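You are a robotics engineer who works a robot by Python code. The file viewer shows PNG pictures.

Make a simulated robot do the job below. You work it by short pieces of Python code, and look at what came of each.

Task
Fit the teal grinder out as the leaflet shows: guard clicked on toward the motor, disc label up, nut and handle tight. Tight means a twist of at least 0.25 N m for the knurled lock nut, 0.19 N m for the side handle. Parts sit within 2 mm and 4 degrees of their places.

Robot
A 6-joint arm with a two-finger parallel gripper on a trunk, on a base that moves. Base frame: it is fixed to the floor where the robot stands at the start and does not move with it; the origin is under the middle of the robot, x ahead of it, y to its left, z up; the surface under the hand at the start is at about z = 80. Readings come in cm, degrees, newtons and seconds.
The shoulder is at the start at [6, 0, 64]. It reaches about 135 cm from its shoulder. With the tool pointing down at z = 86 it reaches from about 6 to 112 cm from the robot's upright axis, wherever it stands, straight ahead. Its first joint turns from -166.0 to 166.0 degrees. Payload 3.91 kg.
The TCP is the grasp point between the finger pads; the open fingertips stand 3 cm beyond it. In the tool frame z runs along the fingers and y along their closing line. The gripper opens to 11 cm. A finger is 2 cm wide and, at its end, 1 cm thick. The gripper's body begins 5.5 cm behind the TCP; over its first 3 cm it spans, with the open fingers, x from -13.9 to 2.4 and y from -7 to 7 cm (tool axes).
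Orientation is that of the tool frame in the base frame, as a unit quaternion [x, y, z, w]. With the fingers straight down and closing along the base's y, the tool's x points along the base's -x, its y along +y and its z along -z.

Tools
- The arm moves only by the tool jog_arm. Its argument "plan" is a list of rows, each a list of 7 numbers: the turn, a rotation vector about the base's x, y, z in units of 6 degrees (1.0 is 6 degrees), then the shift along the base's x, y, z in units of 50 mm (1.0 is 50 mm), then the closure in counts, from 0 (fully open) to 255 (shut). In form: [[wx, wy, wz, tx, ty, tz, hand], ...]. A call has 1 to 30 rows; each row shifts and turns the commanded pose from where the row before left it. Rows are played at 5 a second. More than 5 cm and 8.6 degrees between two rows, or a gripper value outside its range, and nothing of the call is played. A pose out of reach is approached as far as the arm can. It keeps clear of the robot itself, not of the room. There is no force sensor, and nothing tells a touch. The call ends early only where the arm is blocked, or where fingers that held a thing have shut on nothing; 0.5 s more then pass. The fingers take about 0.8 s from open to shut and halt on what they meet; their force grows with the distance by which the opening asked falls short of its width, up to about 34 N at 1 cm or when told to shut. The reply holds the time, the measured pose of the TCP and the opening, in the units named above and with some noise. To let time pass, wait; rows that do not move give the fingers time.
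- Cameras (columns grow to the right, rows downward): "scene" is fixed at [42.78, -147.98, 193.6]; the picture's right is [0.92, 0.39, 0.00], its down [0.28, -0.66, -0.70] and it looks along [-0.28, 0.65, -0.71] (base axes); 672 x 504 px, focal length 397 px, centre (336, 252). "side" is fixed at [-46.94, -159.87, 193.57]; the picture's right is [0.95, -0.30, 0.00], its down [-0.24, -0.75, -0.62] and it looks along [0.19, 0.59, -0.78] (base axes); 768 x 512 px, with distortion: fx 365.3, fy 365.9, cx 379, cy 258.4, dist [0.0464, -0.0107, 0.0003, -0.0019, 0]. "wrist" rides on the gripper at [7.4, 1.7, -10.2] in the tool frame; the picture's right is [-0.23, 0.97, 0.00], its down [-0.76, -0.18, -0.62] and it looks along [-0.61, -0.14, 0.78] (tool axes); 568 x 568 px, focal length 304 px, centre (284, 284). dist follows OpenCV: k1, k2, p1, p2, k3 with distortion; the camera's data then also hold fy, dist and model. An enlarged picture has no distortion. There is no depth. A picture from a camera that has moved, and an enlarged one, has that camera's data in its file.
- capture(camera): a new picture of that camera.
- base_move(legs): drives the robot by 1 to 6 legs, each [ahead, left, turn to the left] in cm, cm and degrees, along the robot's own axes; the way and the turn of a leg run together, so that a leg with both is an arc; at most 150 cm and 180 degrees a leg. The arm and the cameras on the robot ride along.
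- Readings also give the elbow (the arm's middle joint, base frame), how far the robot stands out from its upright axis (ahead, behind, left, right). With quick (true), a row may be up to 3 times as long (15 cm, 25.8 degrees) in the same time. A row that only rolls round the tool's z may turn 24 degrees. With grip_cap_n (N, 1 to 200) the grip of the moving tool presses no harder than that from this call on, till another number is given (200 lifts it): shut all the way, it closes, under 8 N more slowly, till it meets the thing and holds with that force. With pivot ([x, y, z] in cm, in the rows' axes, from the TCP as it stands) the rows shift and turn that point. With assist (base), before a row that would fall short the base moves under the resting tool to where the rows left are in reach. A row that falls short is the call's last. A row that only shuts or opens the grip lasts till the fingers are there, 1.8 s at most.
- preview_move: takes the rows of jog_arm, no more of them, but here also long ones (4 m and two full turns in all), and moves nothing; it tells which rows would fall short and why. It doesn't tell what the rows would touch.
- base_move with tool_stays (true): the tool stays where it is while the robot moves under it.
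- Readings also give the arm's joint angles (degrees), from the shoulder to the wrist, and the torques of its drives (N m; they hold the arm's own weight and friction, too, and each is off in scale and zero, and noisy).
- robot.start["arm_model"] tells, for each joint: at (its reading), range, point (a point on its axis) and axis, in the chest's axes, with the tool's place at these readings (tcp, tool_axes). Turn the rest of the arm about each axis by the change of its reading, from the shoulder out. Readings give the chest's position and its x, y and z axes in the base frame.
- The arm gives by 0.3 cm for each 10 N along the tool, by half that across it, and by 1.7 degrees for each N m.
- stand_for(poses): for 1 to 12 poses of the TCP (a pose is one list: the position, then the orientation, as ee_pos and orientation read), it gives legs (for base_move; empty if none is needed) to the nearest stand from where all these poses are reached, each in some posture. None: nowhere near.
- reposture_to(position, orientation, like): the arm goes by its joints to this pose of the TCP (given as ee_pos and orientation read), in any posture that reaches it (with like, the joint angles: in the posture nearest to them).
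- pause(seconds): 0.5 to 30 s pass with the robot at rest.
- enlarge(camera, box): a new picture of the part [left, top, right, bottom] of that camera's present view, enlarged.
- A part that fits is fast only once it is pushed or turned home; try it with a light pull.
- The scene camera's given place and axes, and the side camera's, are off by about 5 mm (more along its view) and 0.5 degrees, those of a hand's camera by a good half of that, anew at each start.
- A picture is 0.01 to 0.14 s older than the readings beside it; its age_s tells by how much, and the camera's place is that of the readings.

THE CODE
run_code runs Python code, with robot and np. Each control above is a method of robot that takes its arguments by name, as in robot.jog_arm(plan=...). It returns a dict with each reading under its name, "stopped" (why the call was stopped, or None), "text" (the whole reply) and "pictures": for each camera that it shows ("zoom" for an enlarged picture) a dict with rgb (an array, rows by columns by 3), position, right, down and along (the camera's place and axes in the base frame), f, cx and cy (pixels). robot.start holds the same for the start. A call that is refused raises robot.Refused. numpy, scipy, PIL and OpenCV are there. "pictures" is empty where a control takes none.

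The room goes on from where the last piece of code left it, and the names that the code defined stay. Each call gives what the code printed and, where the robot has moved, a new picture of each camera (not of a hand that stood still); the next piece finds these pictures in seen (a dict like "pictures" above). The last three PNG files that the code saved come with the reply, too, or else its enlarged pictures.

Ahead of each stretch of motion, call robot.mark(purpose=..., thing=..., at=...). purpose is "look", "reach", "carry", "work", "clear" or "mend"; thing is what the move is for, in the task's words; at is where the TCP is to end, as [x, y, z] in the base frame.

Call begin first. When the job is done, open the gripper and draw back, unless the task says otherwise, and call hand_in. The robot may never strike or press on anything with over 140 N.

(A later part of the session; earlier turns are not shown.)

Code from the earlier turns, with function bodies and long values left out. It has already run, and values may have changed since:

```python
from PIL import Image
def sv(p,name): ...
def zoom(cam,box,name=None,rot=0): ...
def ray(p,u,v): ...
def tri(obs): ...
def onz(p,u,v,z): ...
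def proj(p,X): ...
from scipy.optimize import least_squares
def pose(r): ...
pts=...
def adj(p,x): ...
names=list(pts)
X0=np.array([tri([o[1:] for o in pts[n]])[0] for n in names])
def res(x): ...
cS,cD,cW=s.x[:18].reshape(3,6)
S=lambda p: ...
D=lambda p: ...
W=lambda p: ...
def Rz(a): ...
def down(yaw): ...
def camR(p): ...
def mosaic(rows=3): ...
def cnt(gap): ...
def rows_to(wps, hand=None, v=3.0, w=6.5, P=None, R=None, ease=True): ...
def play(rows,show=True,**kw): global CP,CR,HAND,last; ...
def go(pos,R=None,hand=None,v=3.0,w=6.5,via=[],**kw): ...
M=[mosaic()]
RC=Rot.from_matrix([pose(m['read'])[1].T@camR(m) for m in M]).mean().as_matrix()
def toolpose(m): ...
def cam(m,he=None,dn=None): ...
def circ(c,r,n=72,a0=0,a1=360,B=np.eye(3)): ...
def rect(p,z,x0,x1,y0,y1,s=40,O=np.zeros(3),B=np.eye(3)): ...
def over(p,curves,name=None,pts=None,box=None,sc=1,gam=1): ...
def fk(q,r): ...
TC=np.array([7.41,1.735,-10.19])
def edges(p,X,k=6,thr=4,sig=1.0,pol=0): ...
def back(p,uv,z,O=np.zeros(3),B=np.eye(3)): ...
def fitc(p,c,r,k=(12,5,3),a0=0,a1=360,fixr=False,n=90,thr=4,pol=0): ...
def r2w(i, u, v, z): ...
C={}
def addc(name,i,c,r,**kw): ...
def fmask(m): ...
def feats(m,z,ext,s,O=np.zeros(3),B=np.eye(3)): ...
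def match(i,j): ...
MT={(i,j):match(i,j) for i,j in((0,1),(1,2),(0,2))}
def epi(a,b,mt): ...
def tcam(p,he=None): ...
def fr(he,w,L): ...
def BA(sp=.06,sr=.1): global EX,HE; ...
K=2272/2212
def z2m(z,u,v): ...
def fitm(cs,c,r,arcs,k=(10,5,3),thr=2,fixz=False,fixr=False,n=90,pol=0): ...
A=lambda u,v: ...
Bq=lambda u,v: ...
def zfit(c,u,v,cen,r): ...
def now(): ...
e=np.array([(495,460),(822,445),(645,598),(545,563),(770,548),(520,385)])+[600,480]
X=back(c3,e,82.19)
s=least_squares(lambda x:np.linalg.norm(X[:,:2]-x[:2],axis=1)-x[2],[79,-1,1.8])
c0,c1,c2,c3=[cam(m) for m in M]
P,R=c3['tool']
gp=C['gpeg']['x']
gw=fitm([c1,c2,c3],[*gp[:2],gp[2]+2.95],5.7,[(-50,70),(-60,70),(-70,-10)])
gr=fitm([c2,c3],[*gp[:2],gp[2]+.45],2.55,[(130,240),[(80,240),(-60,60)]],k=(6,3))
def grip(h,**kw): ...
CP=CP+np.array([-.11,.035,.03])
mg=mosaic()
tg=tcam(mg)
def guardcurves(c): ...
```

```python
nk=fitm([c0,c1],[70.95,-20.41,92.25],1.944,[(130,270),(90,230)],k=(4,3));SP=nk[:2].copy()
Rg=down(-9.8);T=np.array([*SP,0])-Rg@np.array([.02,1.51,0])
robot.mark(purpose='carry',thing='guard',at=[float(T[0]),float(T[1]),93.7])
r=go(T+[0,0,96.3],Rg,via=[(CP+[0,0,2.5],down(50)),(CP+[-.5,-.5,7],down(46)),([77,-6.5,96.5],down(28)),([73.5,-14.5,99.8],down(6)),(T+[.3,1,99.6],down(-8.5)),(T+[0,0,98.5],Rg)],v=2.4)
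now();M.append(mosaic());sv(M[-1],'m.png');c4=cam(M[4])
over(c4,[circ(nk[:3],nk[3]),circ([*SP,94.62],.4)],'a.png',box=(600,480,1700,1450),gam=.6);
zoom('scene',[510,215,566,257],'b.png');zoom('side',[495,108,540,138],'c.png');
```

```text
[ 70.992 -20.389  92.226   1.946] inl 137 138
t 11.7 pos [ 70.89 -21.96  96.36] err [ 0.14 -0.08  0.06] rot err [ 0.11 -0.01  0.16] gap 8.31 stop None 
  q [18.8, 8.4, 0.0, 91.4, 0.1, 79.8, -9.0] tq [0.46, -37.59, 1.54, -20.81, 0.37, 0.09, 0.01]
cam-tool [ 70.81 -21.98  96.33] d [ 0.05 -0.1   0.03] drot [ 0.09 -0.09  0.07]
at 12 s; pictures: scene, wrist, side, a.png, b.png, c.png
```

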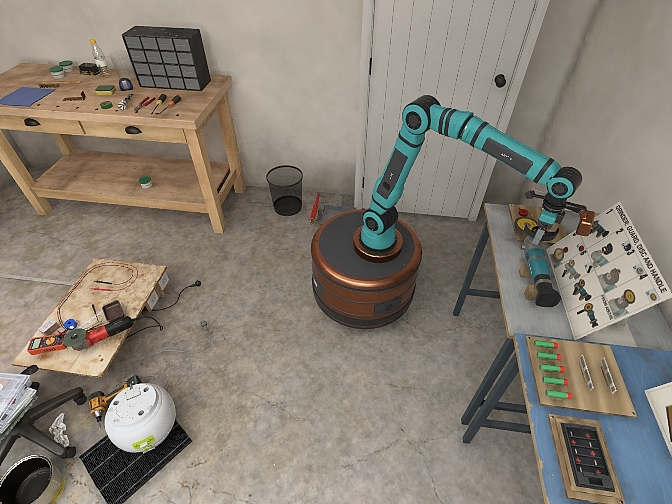

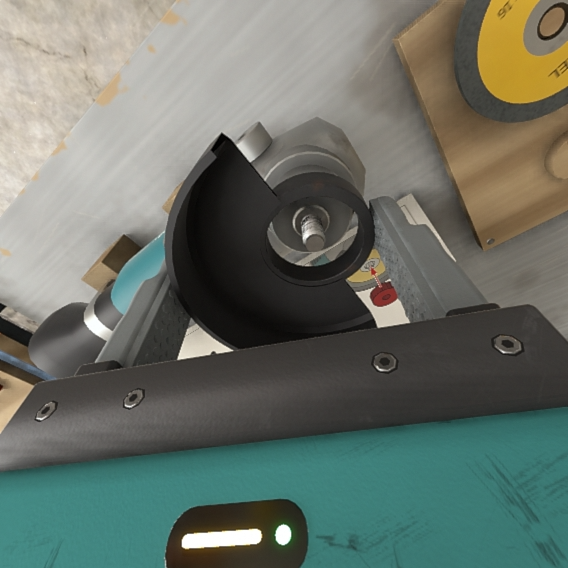

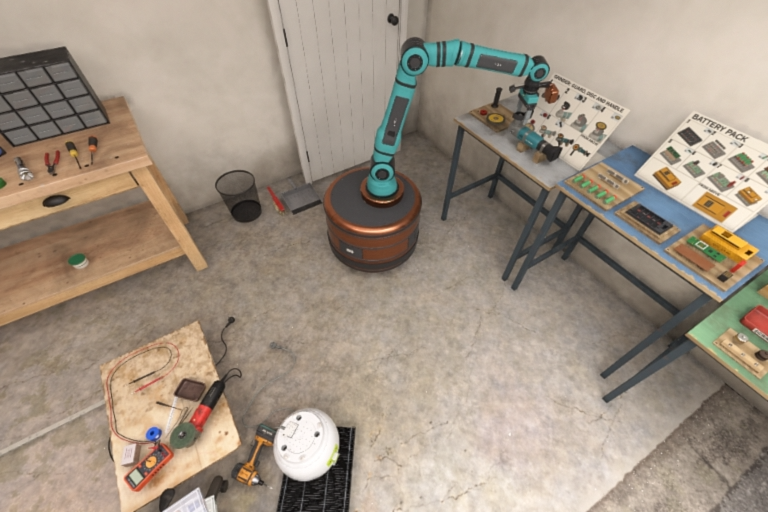

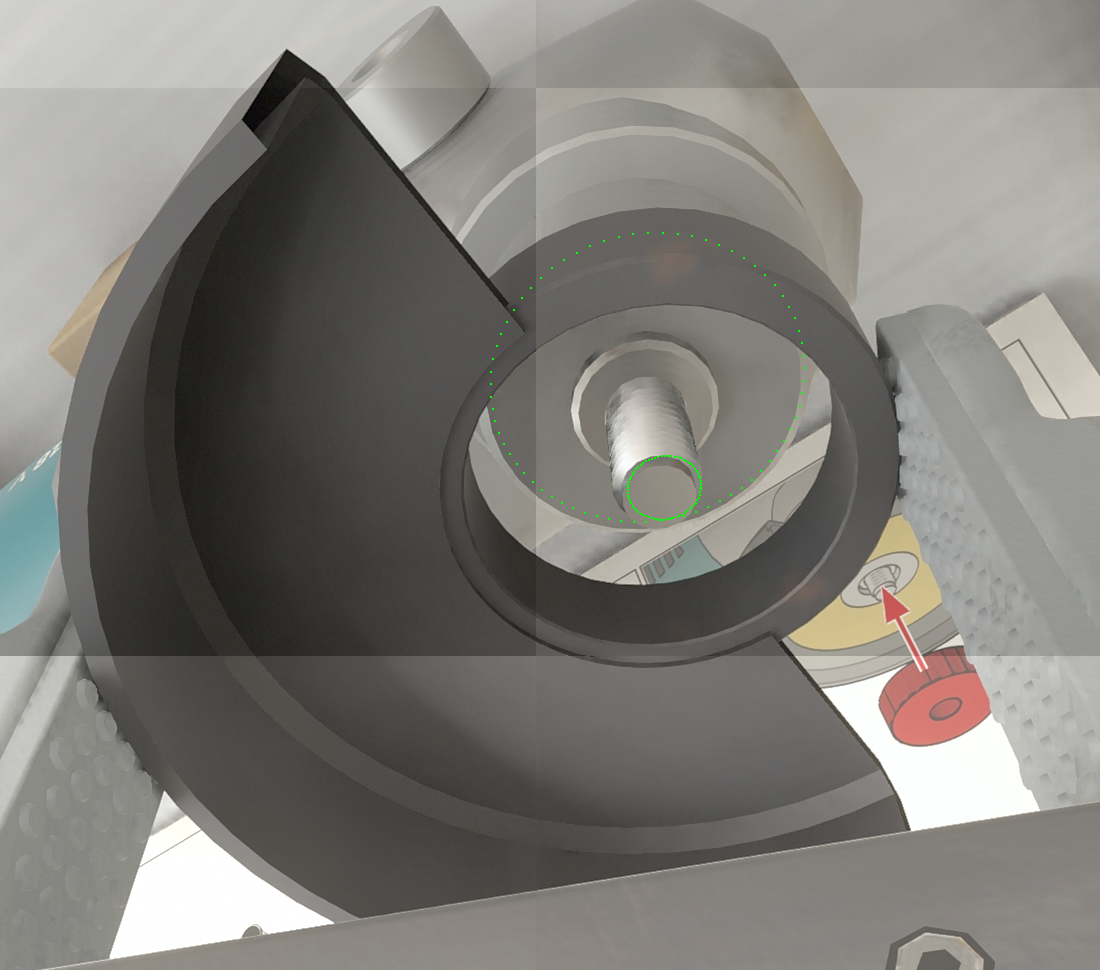

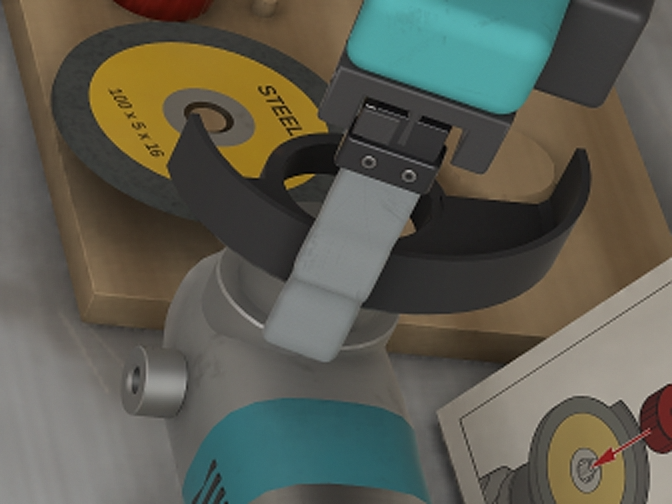

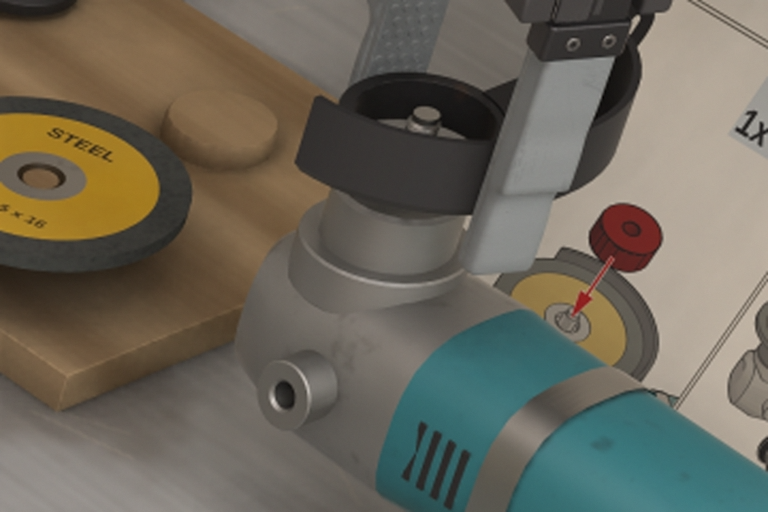

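```python
n4=fitm([c4],nk[:3],1.946,[(-100,70)],k=(4,2),fixr=True)
n4b=fitm([c4],nk[:3],1.946,[(-100,70)],k=(4,2),fixz=True)
s4=fitm([c4],[*n4[:2],94.62],.4,[(0,360)],k=(4,2),fixz=True)
st4=fitm([c4],[*n4[:2],92.42],.8,[(70,290)],k=(4,2),fixz=True)
P,R=c4['tool'];zb=(P+R@[0,1.5,3.24])[2];print('zb',zb)
def pick(c,px,z,r=None):
    X=back(c,np.array(px,float),z);s=least_squares(lambda x:np.linalg.norm(X[:,:2]-x[:2],axis=1)-(r or x[2]),[*X[:,:2].mean(0),r or 2]);return np.r_[s.x[:2],z,r or s.x[2]]
o=np.array([600,480])
cur={'bo':([(494,274),(662,208),(820,281)],zb+.05,(130,220)),'bi':([(470,460),(640,584),(831,420)],zb+.05,(-80,70)),
     'ti':([(487,405),(670,305),(820,368)],zb+1.35,(115,250)),'to':([(441,490),(645,667),(899,450)],zb+1.35,(-90,110))}
fits={}
for k,(px,z,arc) in cur.items():
    x=pick(c4,px+o,z);print(k,end=' ');fits[k]=fitm([c4],x[:3],x[3],[arc],k=(4,2),fixz=True,thr=1.5)
a=back(c4,np.array([(326,78),(509,302),(779,636),(882,762)])+o,zb+1.4);print(a)
over(c4,[circ(x[:3],x[3]) for x in [*fits.values(),n4,s4,st4]],'a.png',box=(1000,640,1560,1200),sc=2,gam=.6);
```

```text
[ 71.178 -20.473  92.054   1.946] inl 36 38
[ 71.092 -20.456  92.226   1.922] inl 36 38
[ 71.119 -20.486  94.62    0.402] inl 19 32
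[ 71.174 -20.497  92.42    0.829] inl 90 90
zb 93.08885812273968
bo [ 71.081 -20.483  93.139   2.657] inl 69 70
bi [ 71.122 -20.498  93.139   2.163] inl 87 87
ti [ 71.113 -20.489  94.439   2.158] inl 86 87
to [ 71.173 -20.377  94.439   2.527] inl 45 67
[[ 65.91237363 -21.78225951  94.48885812]
 [ 68.43467688 -21.12231527  94.48885812]
 [ 73.55803017 -19.810132    94.48885812]
 [ 76.13220661 -19.13849213  94.48885812]]
at 12 s; pictures: a.png
```

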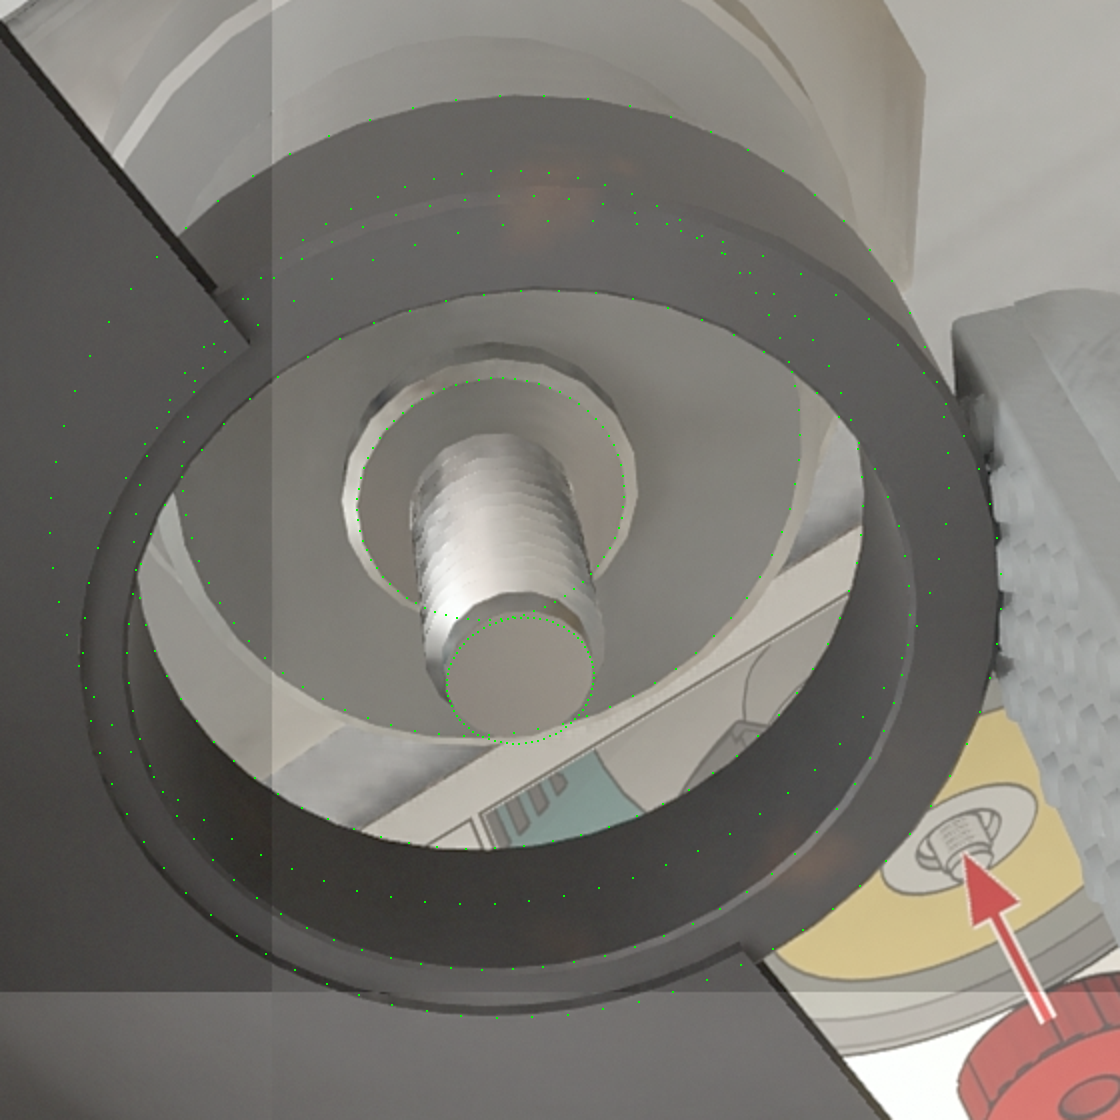

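```python
r=go(CP+[0.01,0.0,-2.66],down(-10.0),v=.55)
def spin_in_tool(m,guess,r=.402):
    t=tcam(m);return fitm([t],guess,r,[(0,360)],k=(8,4,2),fixz=True)
now();m5=mosaic();c5=cam(m5);P,R=c5['tool']
Pt,Rt=c4['tool'];gt={k:np.r_[Rt.T@(x[:3]-Pt),x[3]] for k,x in fits.items()}
over(c5,[circ(P+R@gt[k][:3],gt[k][3]) for k in('bo','ti')]+[circ(x[:3],x[3]) for x in(n4,s4)],'a.png',box=(600,480,1700,1450),gam=.6)
zoom('scene',[510,215,566,257],'b.png');zoom('side',[495,108,540,138],'c.png');
```

```text
t 13.2 pos [ 70.92 -21.96  93.81] err [ 0.16 -0.08  0.17] rot err [ 0.   -0.    0.36] gap 8.31 stop None 
  q [18.7, 8.8, 0.0, 93.7, 0.1, 77.2, -9.0] tq [-0.07, -36.85, 2.03, -21.03, 0.71, -0.43, -0.13]
cam-tool [ 70.9  -21.98  93.72] d [ 0.13 -0.1   0.08] drot [0.07 0.01 0.27]
at 13 s; pictures: scene, wrist, side, a.png, b.png, c.png
```

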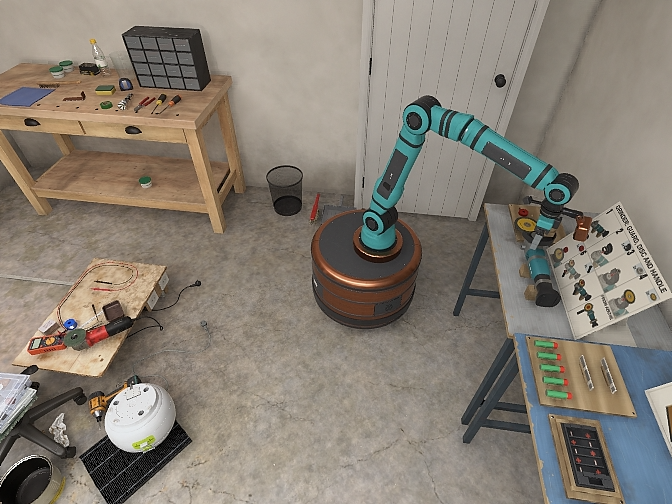

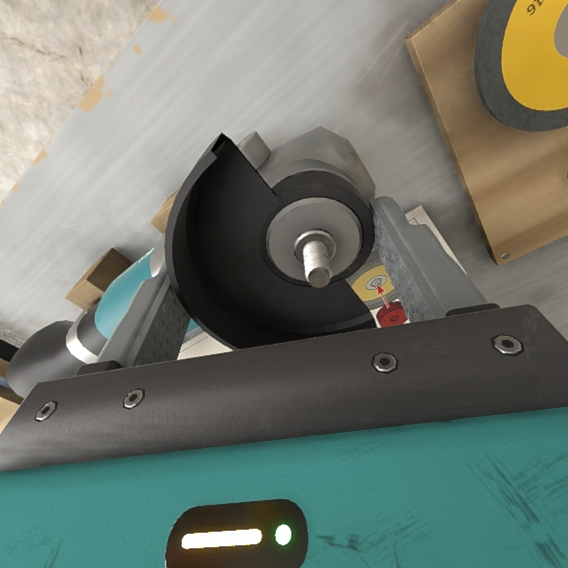

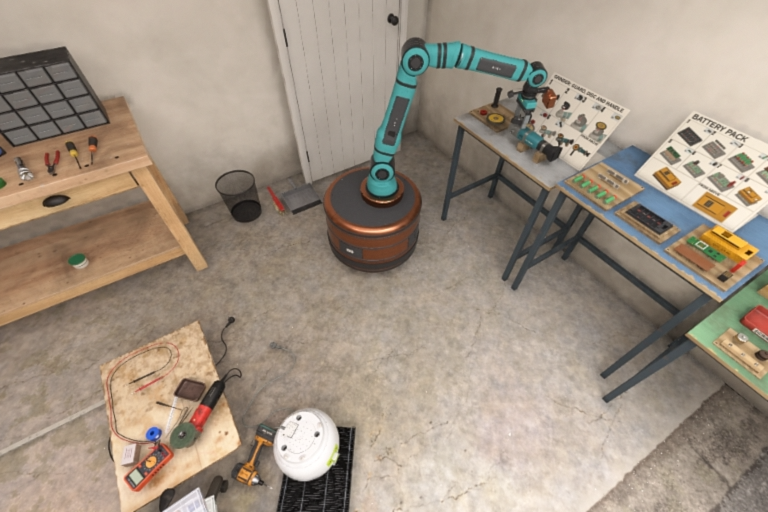

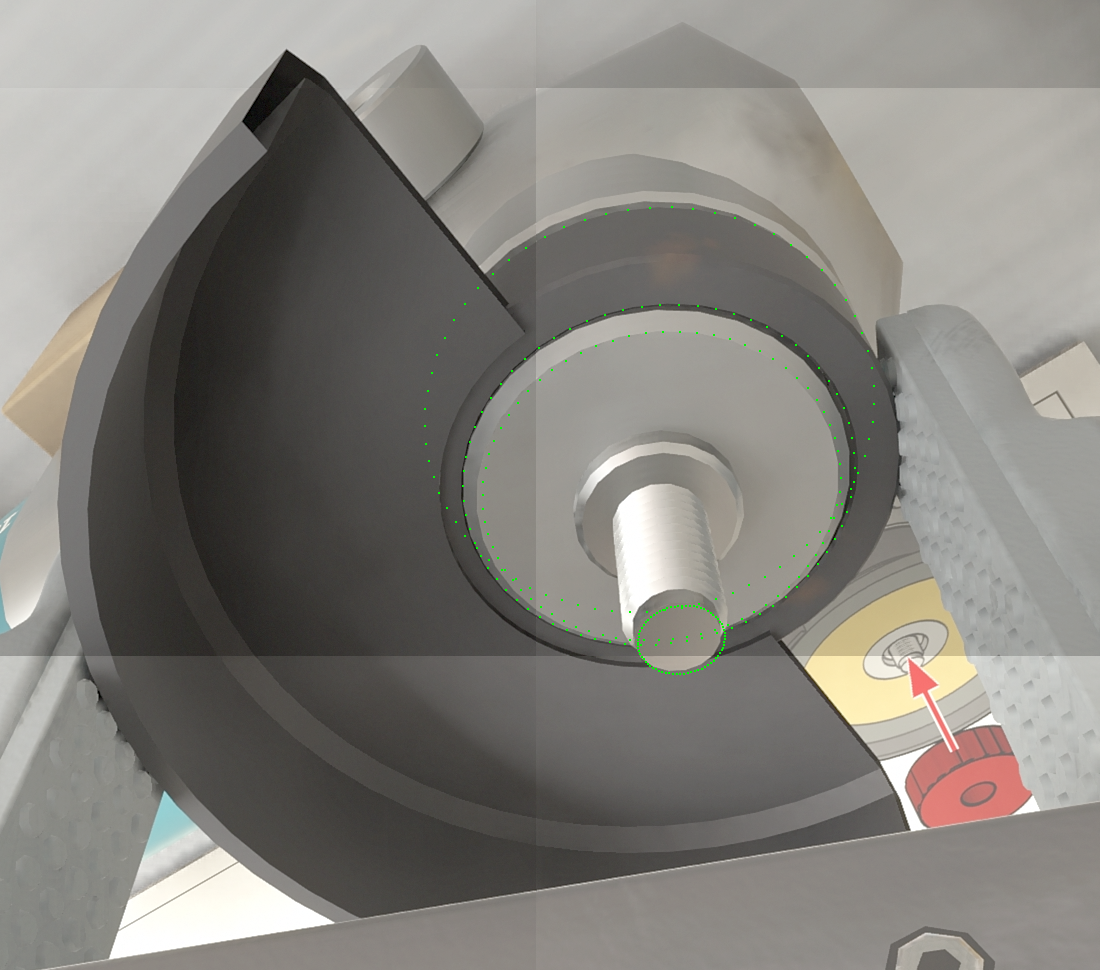

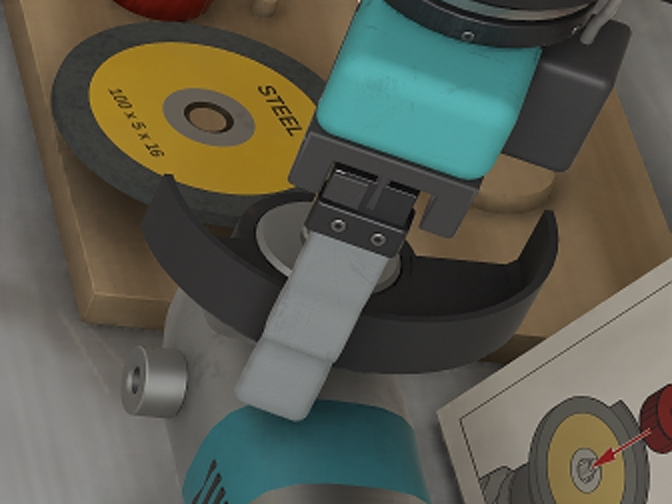

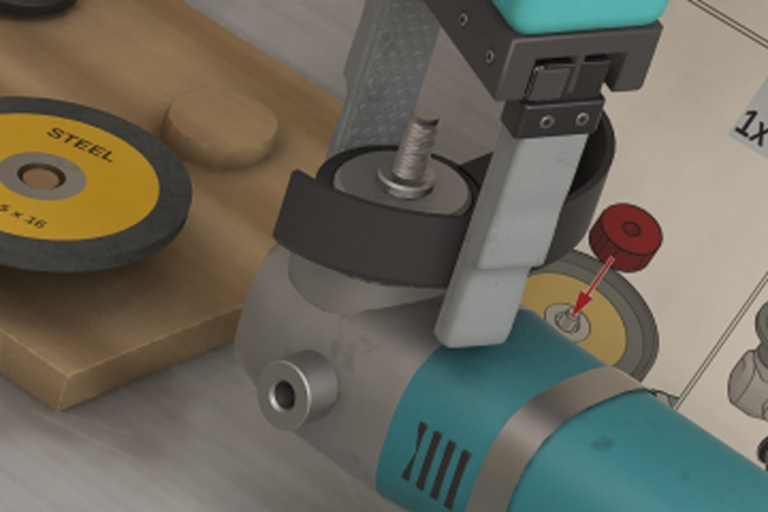

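```python
Z0=CP[2]
robot.mark(purpose='work',thing='guard',at=[float(CP[0]),float(CP[1]),93.5])
r=go(CP+[0,0,-.75],v=.25)
now();m6=mosaic();c6=cam(m6);P,R=c6['tool']
over(c6,[circ(P+R@gt[k][:3],gt[k][3]) for k in('bo','ti')]+[circ(x[:3],x[3]) for x in(n4,s4)],'a.png',box=(600,480,1700,1450),gam=.6)
zoom('side',[495,108,540,138],'c.png');
```

```text
t 14.2 pos [ 70.88 -21.98  93.6 ] err [ 0.12 -0.1   0.71] rot err [ 0.22 -0.13  0.36] gap 8.31 stop None 
  q [18.8, 8.9, 0.0, 93.8, 0.3, 77.0, -9.1] tq [-2.25, -24.55, 2.45, -13.21, 1.27, -1.01, -0.1]
cam-tool [ 70.79 -21.97  93.6 ] d [ 0.03 -0.09  0.71] drot [ 0.39 -0.19  0.27]
at 14 s; pictures: scene, wrist, side, a.png, c.png
```

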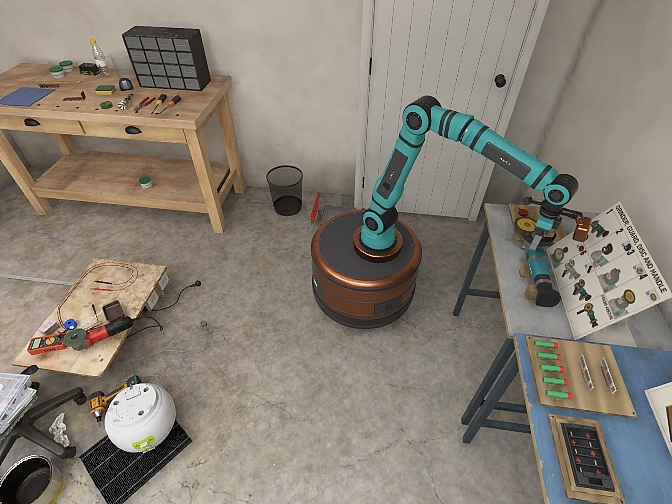

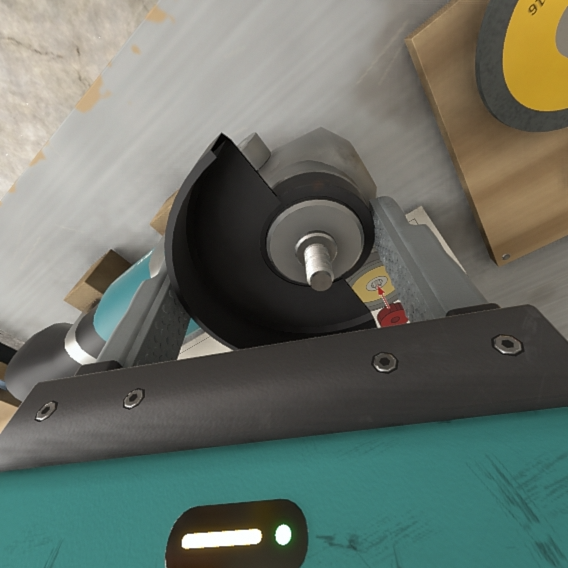

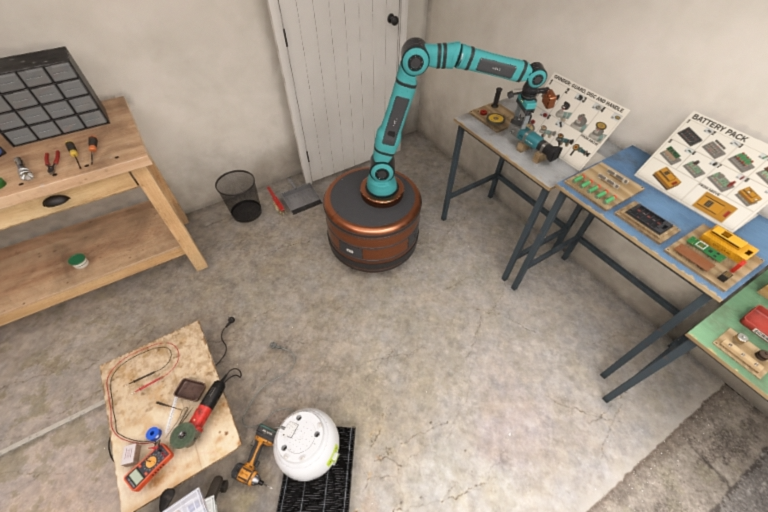

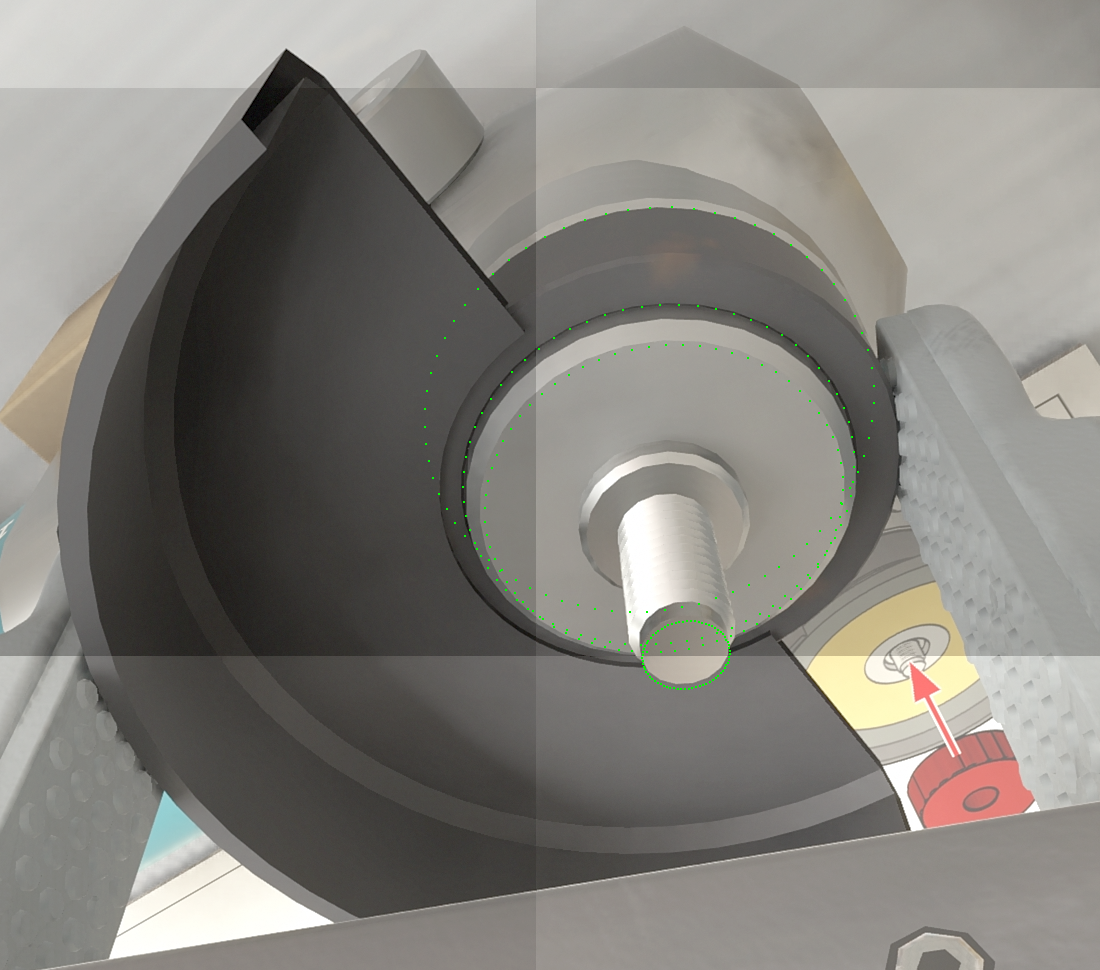

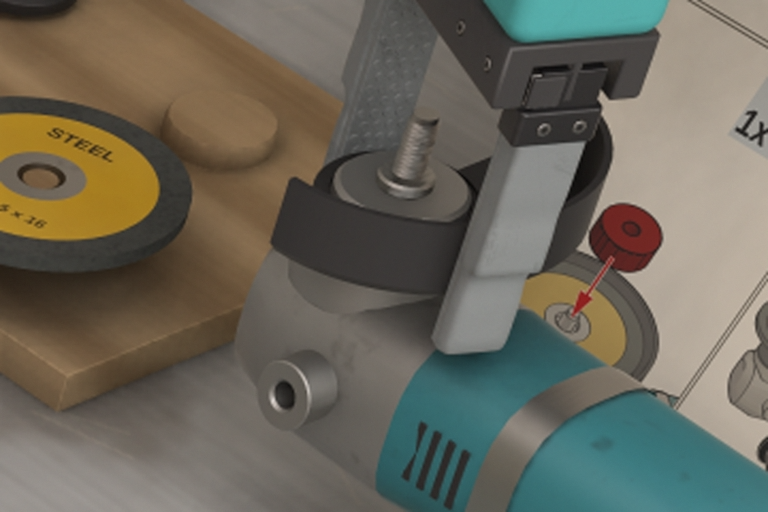

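```python
r=go([CP[0],CP[1],Z0+.07],v=.3)
now();m7=mosaic();c7=cam(m7);P,R=c7['tool']
ims=[np.array(over(m,[],box=(1000,620,1560,1200),gam=.6)) for m in(m5,m6,m7)];Image.fromarray(np.hstack(ims)).save('a.png')
zoom('side',[495,108,540,138],'c.png');
```

```text
t 15.1 pos [ 70.88 -21.98  93.6 ] err [ 0.12 -0.1  -0.11] rot err [ 0.23 -0.02  0.36] gap 8.31 stop None 
  q [18.8, 8.9, 0.0, 93.8, 0.2, 77.1, -9.1] tq [-2.96, -36.16, 2.18, -23.3, 1.16, -1.64, 0.01]
cam-tool [ 70.8  -21.98  93.6 ] d [ 0.03 -0.1  -0.11] drot [ 0.41 -0.09  0.25]
at 15 s; pictures: scene, wrist, side, a.png, c.png
```

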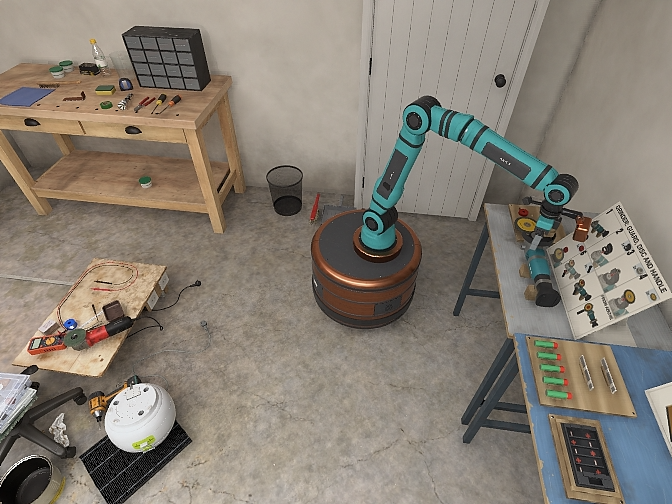

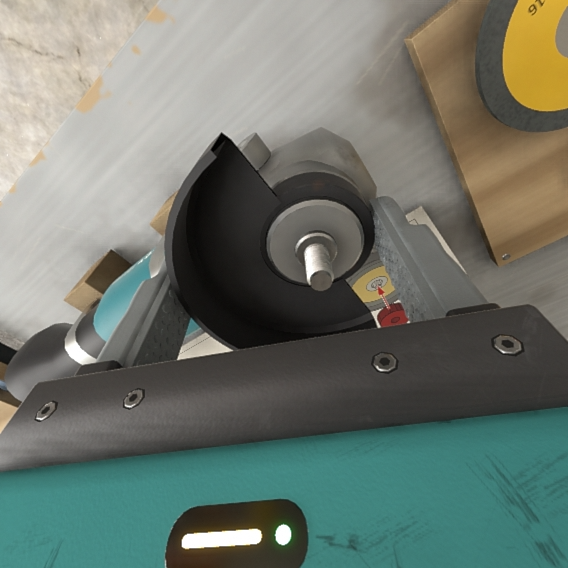

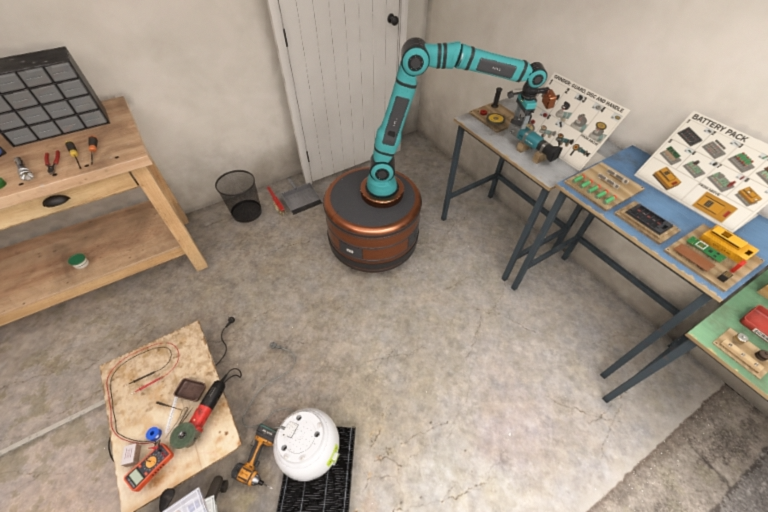

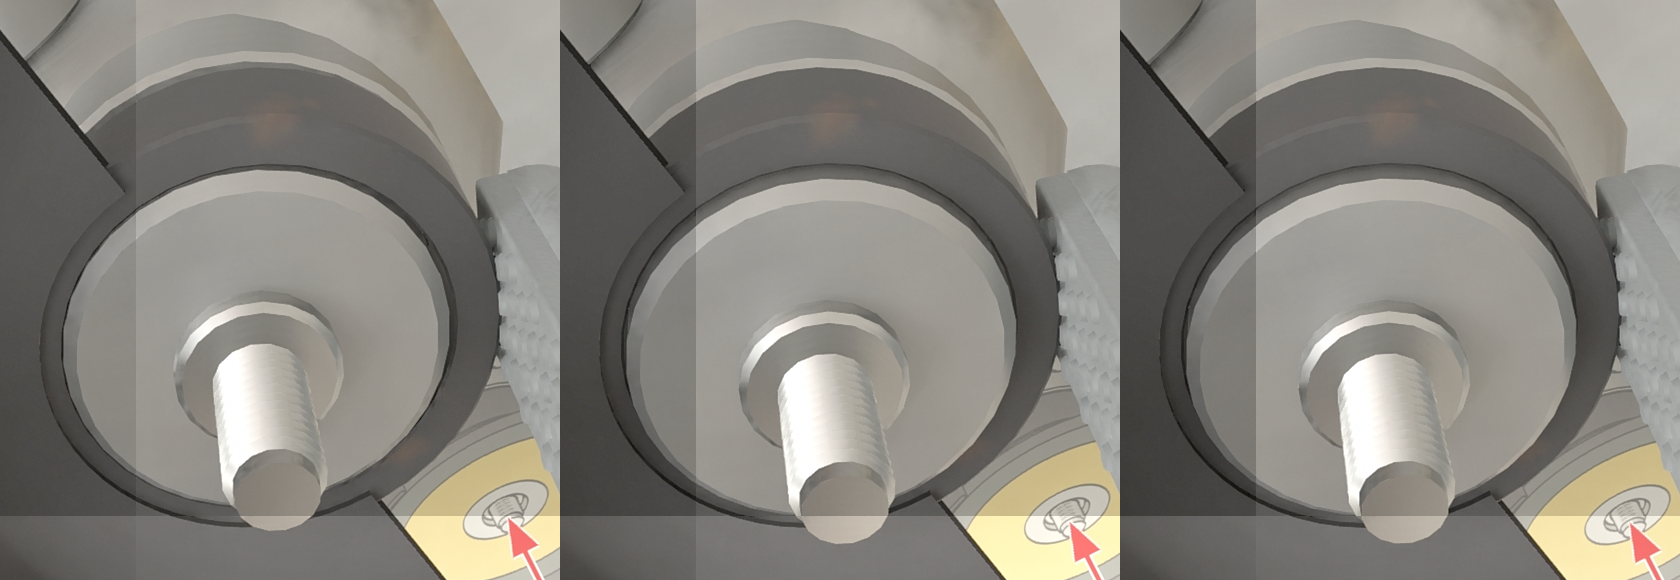

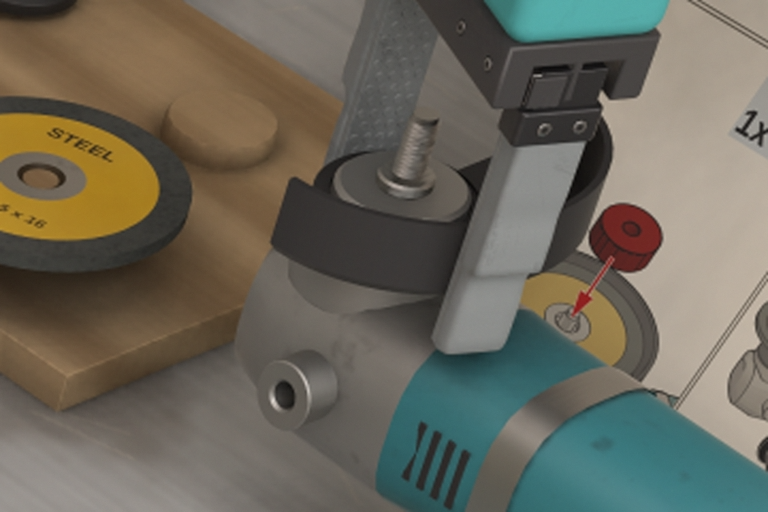

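```python
r=go(CP+[0,0,.15],v=.3)
now();m8=mosaic()
ims=[np.array(over(m,[],box=(1000,620,1560,1200),gam=.6)) for m in(m7,m8)];Image.fromarray(np.hstack(ims)).save('a.png')
```

```text
t 15.5 pos [ 70.88 -21.98  93.61] err [ 0.12 -0.1  -0.25] rot err [0.24 0.09 0.36] gap 8.31 stop None 
  q [18.8, 8.8, 0.0, 93.8, 0.2, 77.2, -9.1] tq [-4.25, -40.71, 2.05, -24.08, 1.79, -1.14, -0.27]
cam-tool [ 70.82 -21.95  93.7 ] d [ 0.06 -0.06 -0.16] drot [ 0.33 -0.12  0.26]
at 16 s; pictures: scene, wrist, side, a.png
```

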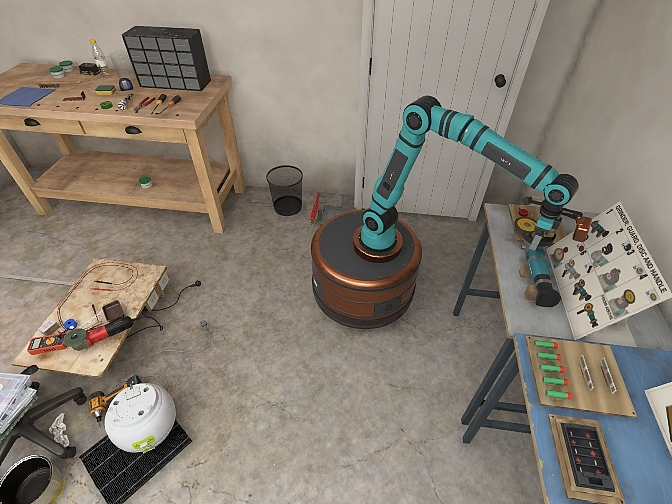

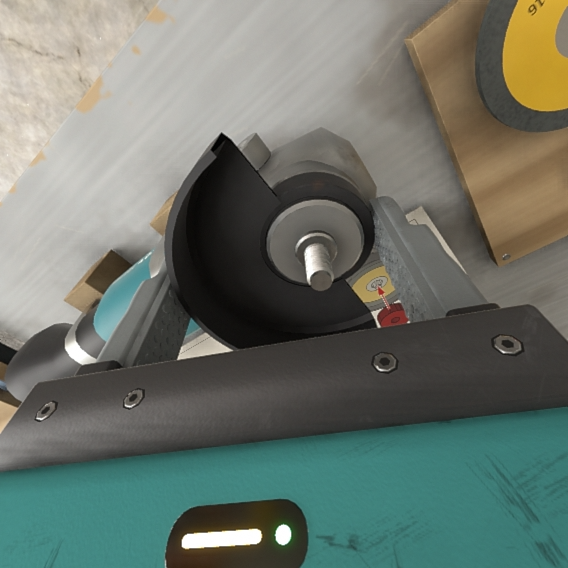

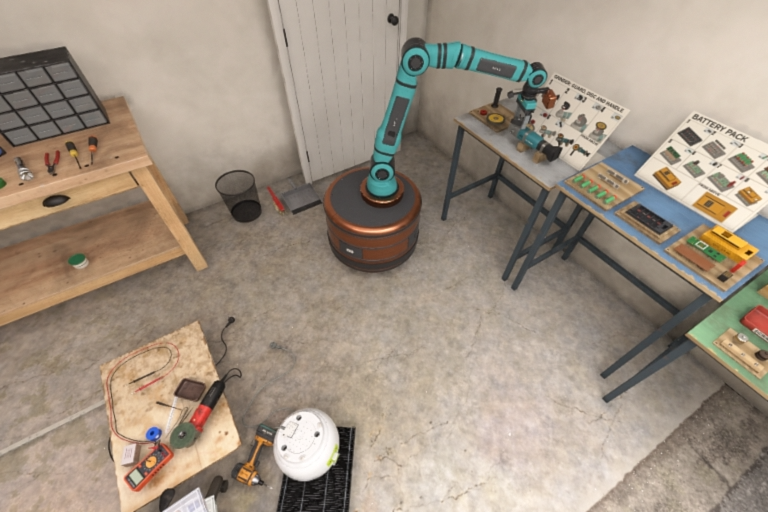

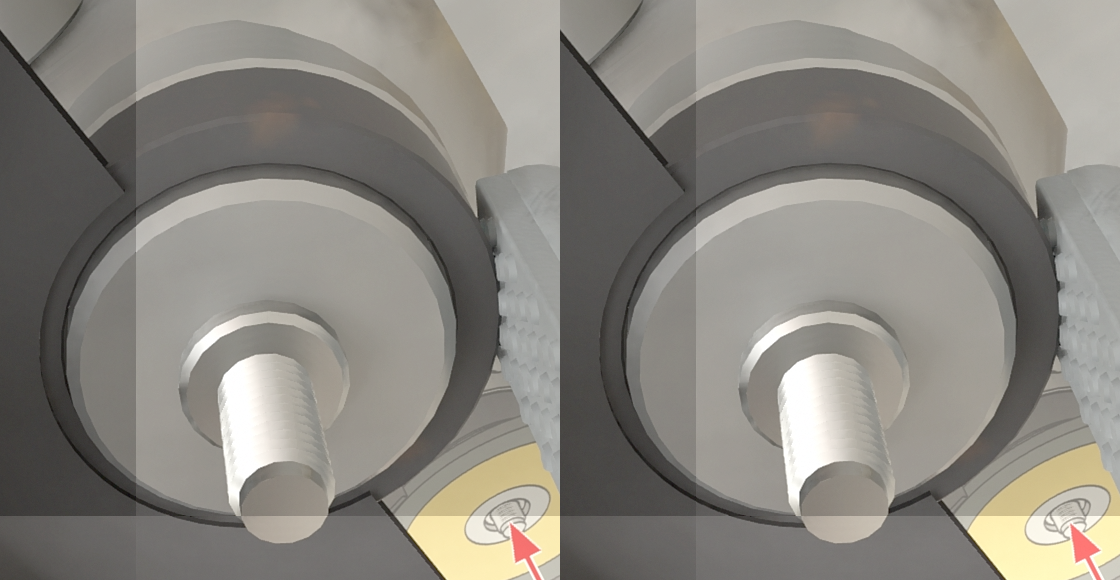

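```python
c0,c1,c2,c3,c4=[cam(m) for m in M]
fl=fitm([c0,c1,c2,c3],[70.03,.04,82.08],1.57,[(70,140),(30,140),(10,140),(0,110)],k=(10,6,3))
nut=fitm([c0,c1,c2],C['nuthole']['x'][:3],1.97,[(-30,120),(20,140),(30,190)],k=(5,3))
def W0(p):
    q=dict(p)
    for k in('position','right','down','along'):q[k]=c0[k]
    return q
known={'spin':[*SP,94.6],'nut':C['nuthole']['x'][:3],'disc':C['hub']['x'][:3],'screw':C['screw1']['x'][:3],'guard':None,
 'boss':tri([A(1093,172),Bq(1187,166)])[0],'leafBL':tri([(c1,1001*K,900*K),(c2,701*K,431*K)])[0]}
def res2(x):
    c={'S':x[:6],'D':x[6:12]};X=x[12:].reshape(-1,3);r=[]
    for n,Xi in zip(names,X):
        for k,p,u,v in pts[n]: r+=list((proj(W0(p) if k=='W' else adj(p,c[k]),Xi)[0]-[u,v])/1.2)
        if known.get(n) is not None:r+=list((Xi-known[n])/.04)
    for k in 'SD': r+=list(c[k][:3]/.6)+list(c[k][3:]/np.radians(.5))
    return np.array(r)
s=least_squares(res2,np.r_[cS,cD,X0.ravel()]);cS,cD=s.x[:6],s.x[6:12];print(s.cost)
PT=dict(zip(names,s.x[12:].reshape(-1,3)));print({k:v.round(2) for k,v in PT.items()})
h1=zoom('scene',[505,170,617,254]);h2=zoom('side',[480,65,576,129])
def boxpts(lo,hi,n=12,B=np.eye(3),O=np.zeros(3)):
    out=[]
    for ax in range(3):
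        o=[i for i in range(3) if i!=ax]
        for a in(lo,hi):
            for b in(lo,hi):
                p=np.zeros((n,3));p[:,ax]=np.linspace(lo[ax],hi[ax],n);p[:,o[0]]=a[o[0]];p[:,o[1]]=b[o[1]];out.append(p)
    return O+np.vstack(out)@B.T
BOX=boxpts([-13.9,-4,-13.5],[-9.3,4,-5.3],20);CAMB=boxpts([-1.35,-1.35,-2.9],[1.35,1.35,0],10,RC,TC)
P,R=cam(m8)['tool']
over(S(h1),[P+BOX@R.T,P+CAMB@R.T],'a.png',sc=1.5);over(D(h2),[P+BOX@R.T,P+CAMB@R.T],'b.png',sc=1.5)
fe=[np.c_[np.full(30,sx*.958),np.full(30,sy*5.5),np.linspace(-4,2.858,30)] for sx in(1,-1) for sy in(1,-1)]
over(tcam(M[1]),fe,'c.png',box=(200,700,2200,1550),sc=.8);
```

```text
[7.0016e+01 4.3000e-02 8.2115e+01 1.5490e+00] inl 341 352
[67.546  5.401 82.478  1.966] inl 258 263
17.400260420851616
{'spin': array([ 70.95, -20.39,  94.58]), 'nut': array([67.53,  5.4 , 82.48]), 'peg1': array([71.23,  5.47, 81.8 ]), 'disc': array([69.15, -4.86, 84.03]), 'guard': array([78.87, -1.  , 82.41]), 'htop': array([77.34, 10.57, 91.03]), 'boss': array([ 67.07, -22.6 ,  87.01]), 'screw': array([62.22,  9.58, 81.3 ]), 'tab1': array([51.32,  8.61, 79.8 ]), 'tab2': array([ 68.43, -58.96,  79.83]), 'leafTL': array([ 92.89,  -8.71, 106.  ]), 'leafBR': array([ 88.11, -53.49,  80.79]), 'leafBL': array([ 77.95, -12.72,  80.59]), 'tray1': array([ 66.69, -12.17,  81.33]), 'tray0': array([61.23, 10.08, 81.33])}
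at 16 s; pictures: a.png, b.png, c.png
```

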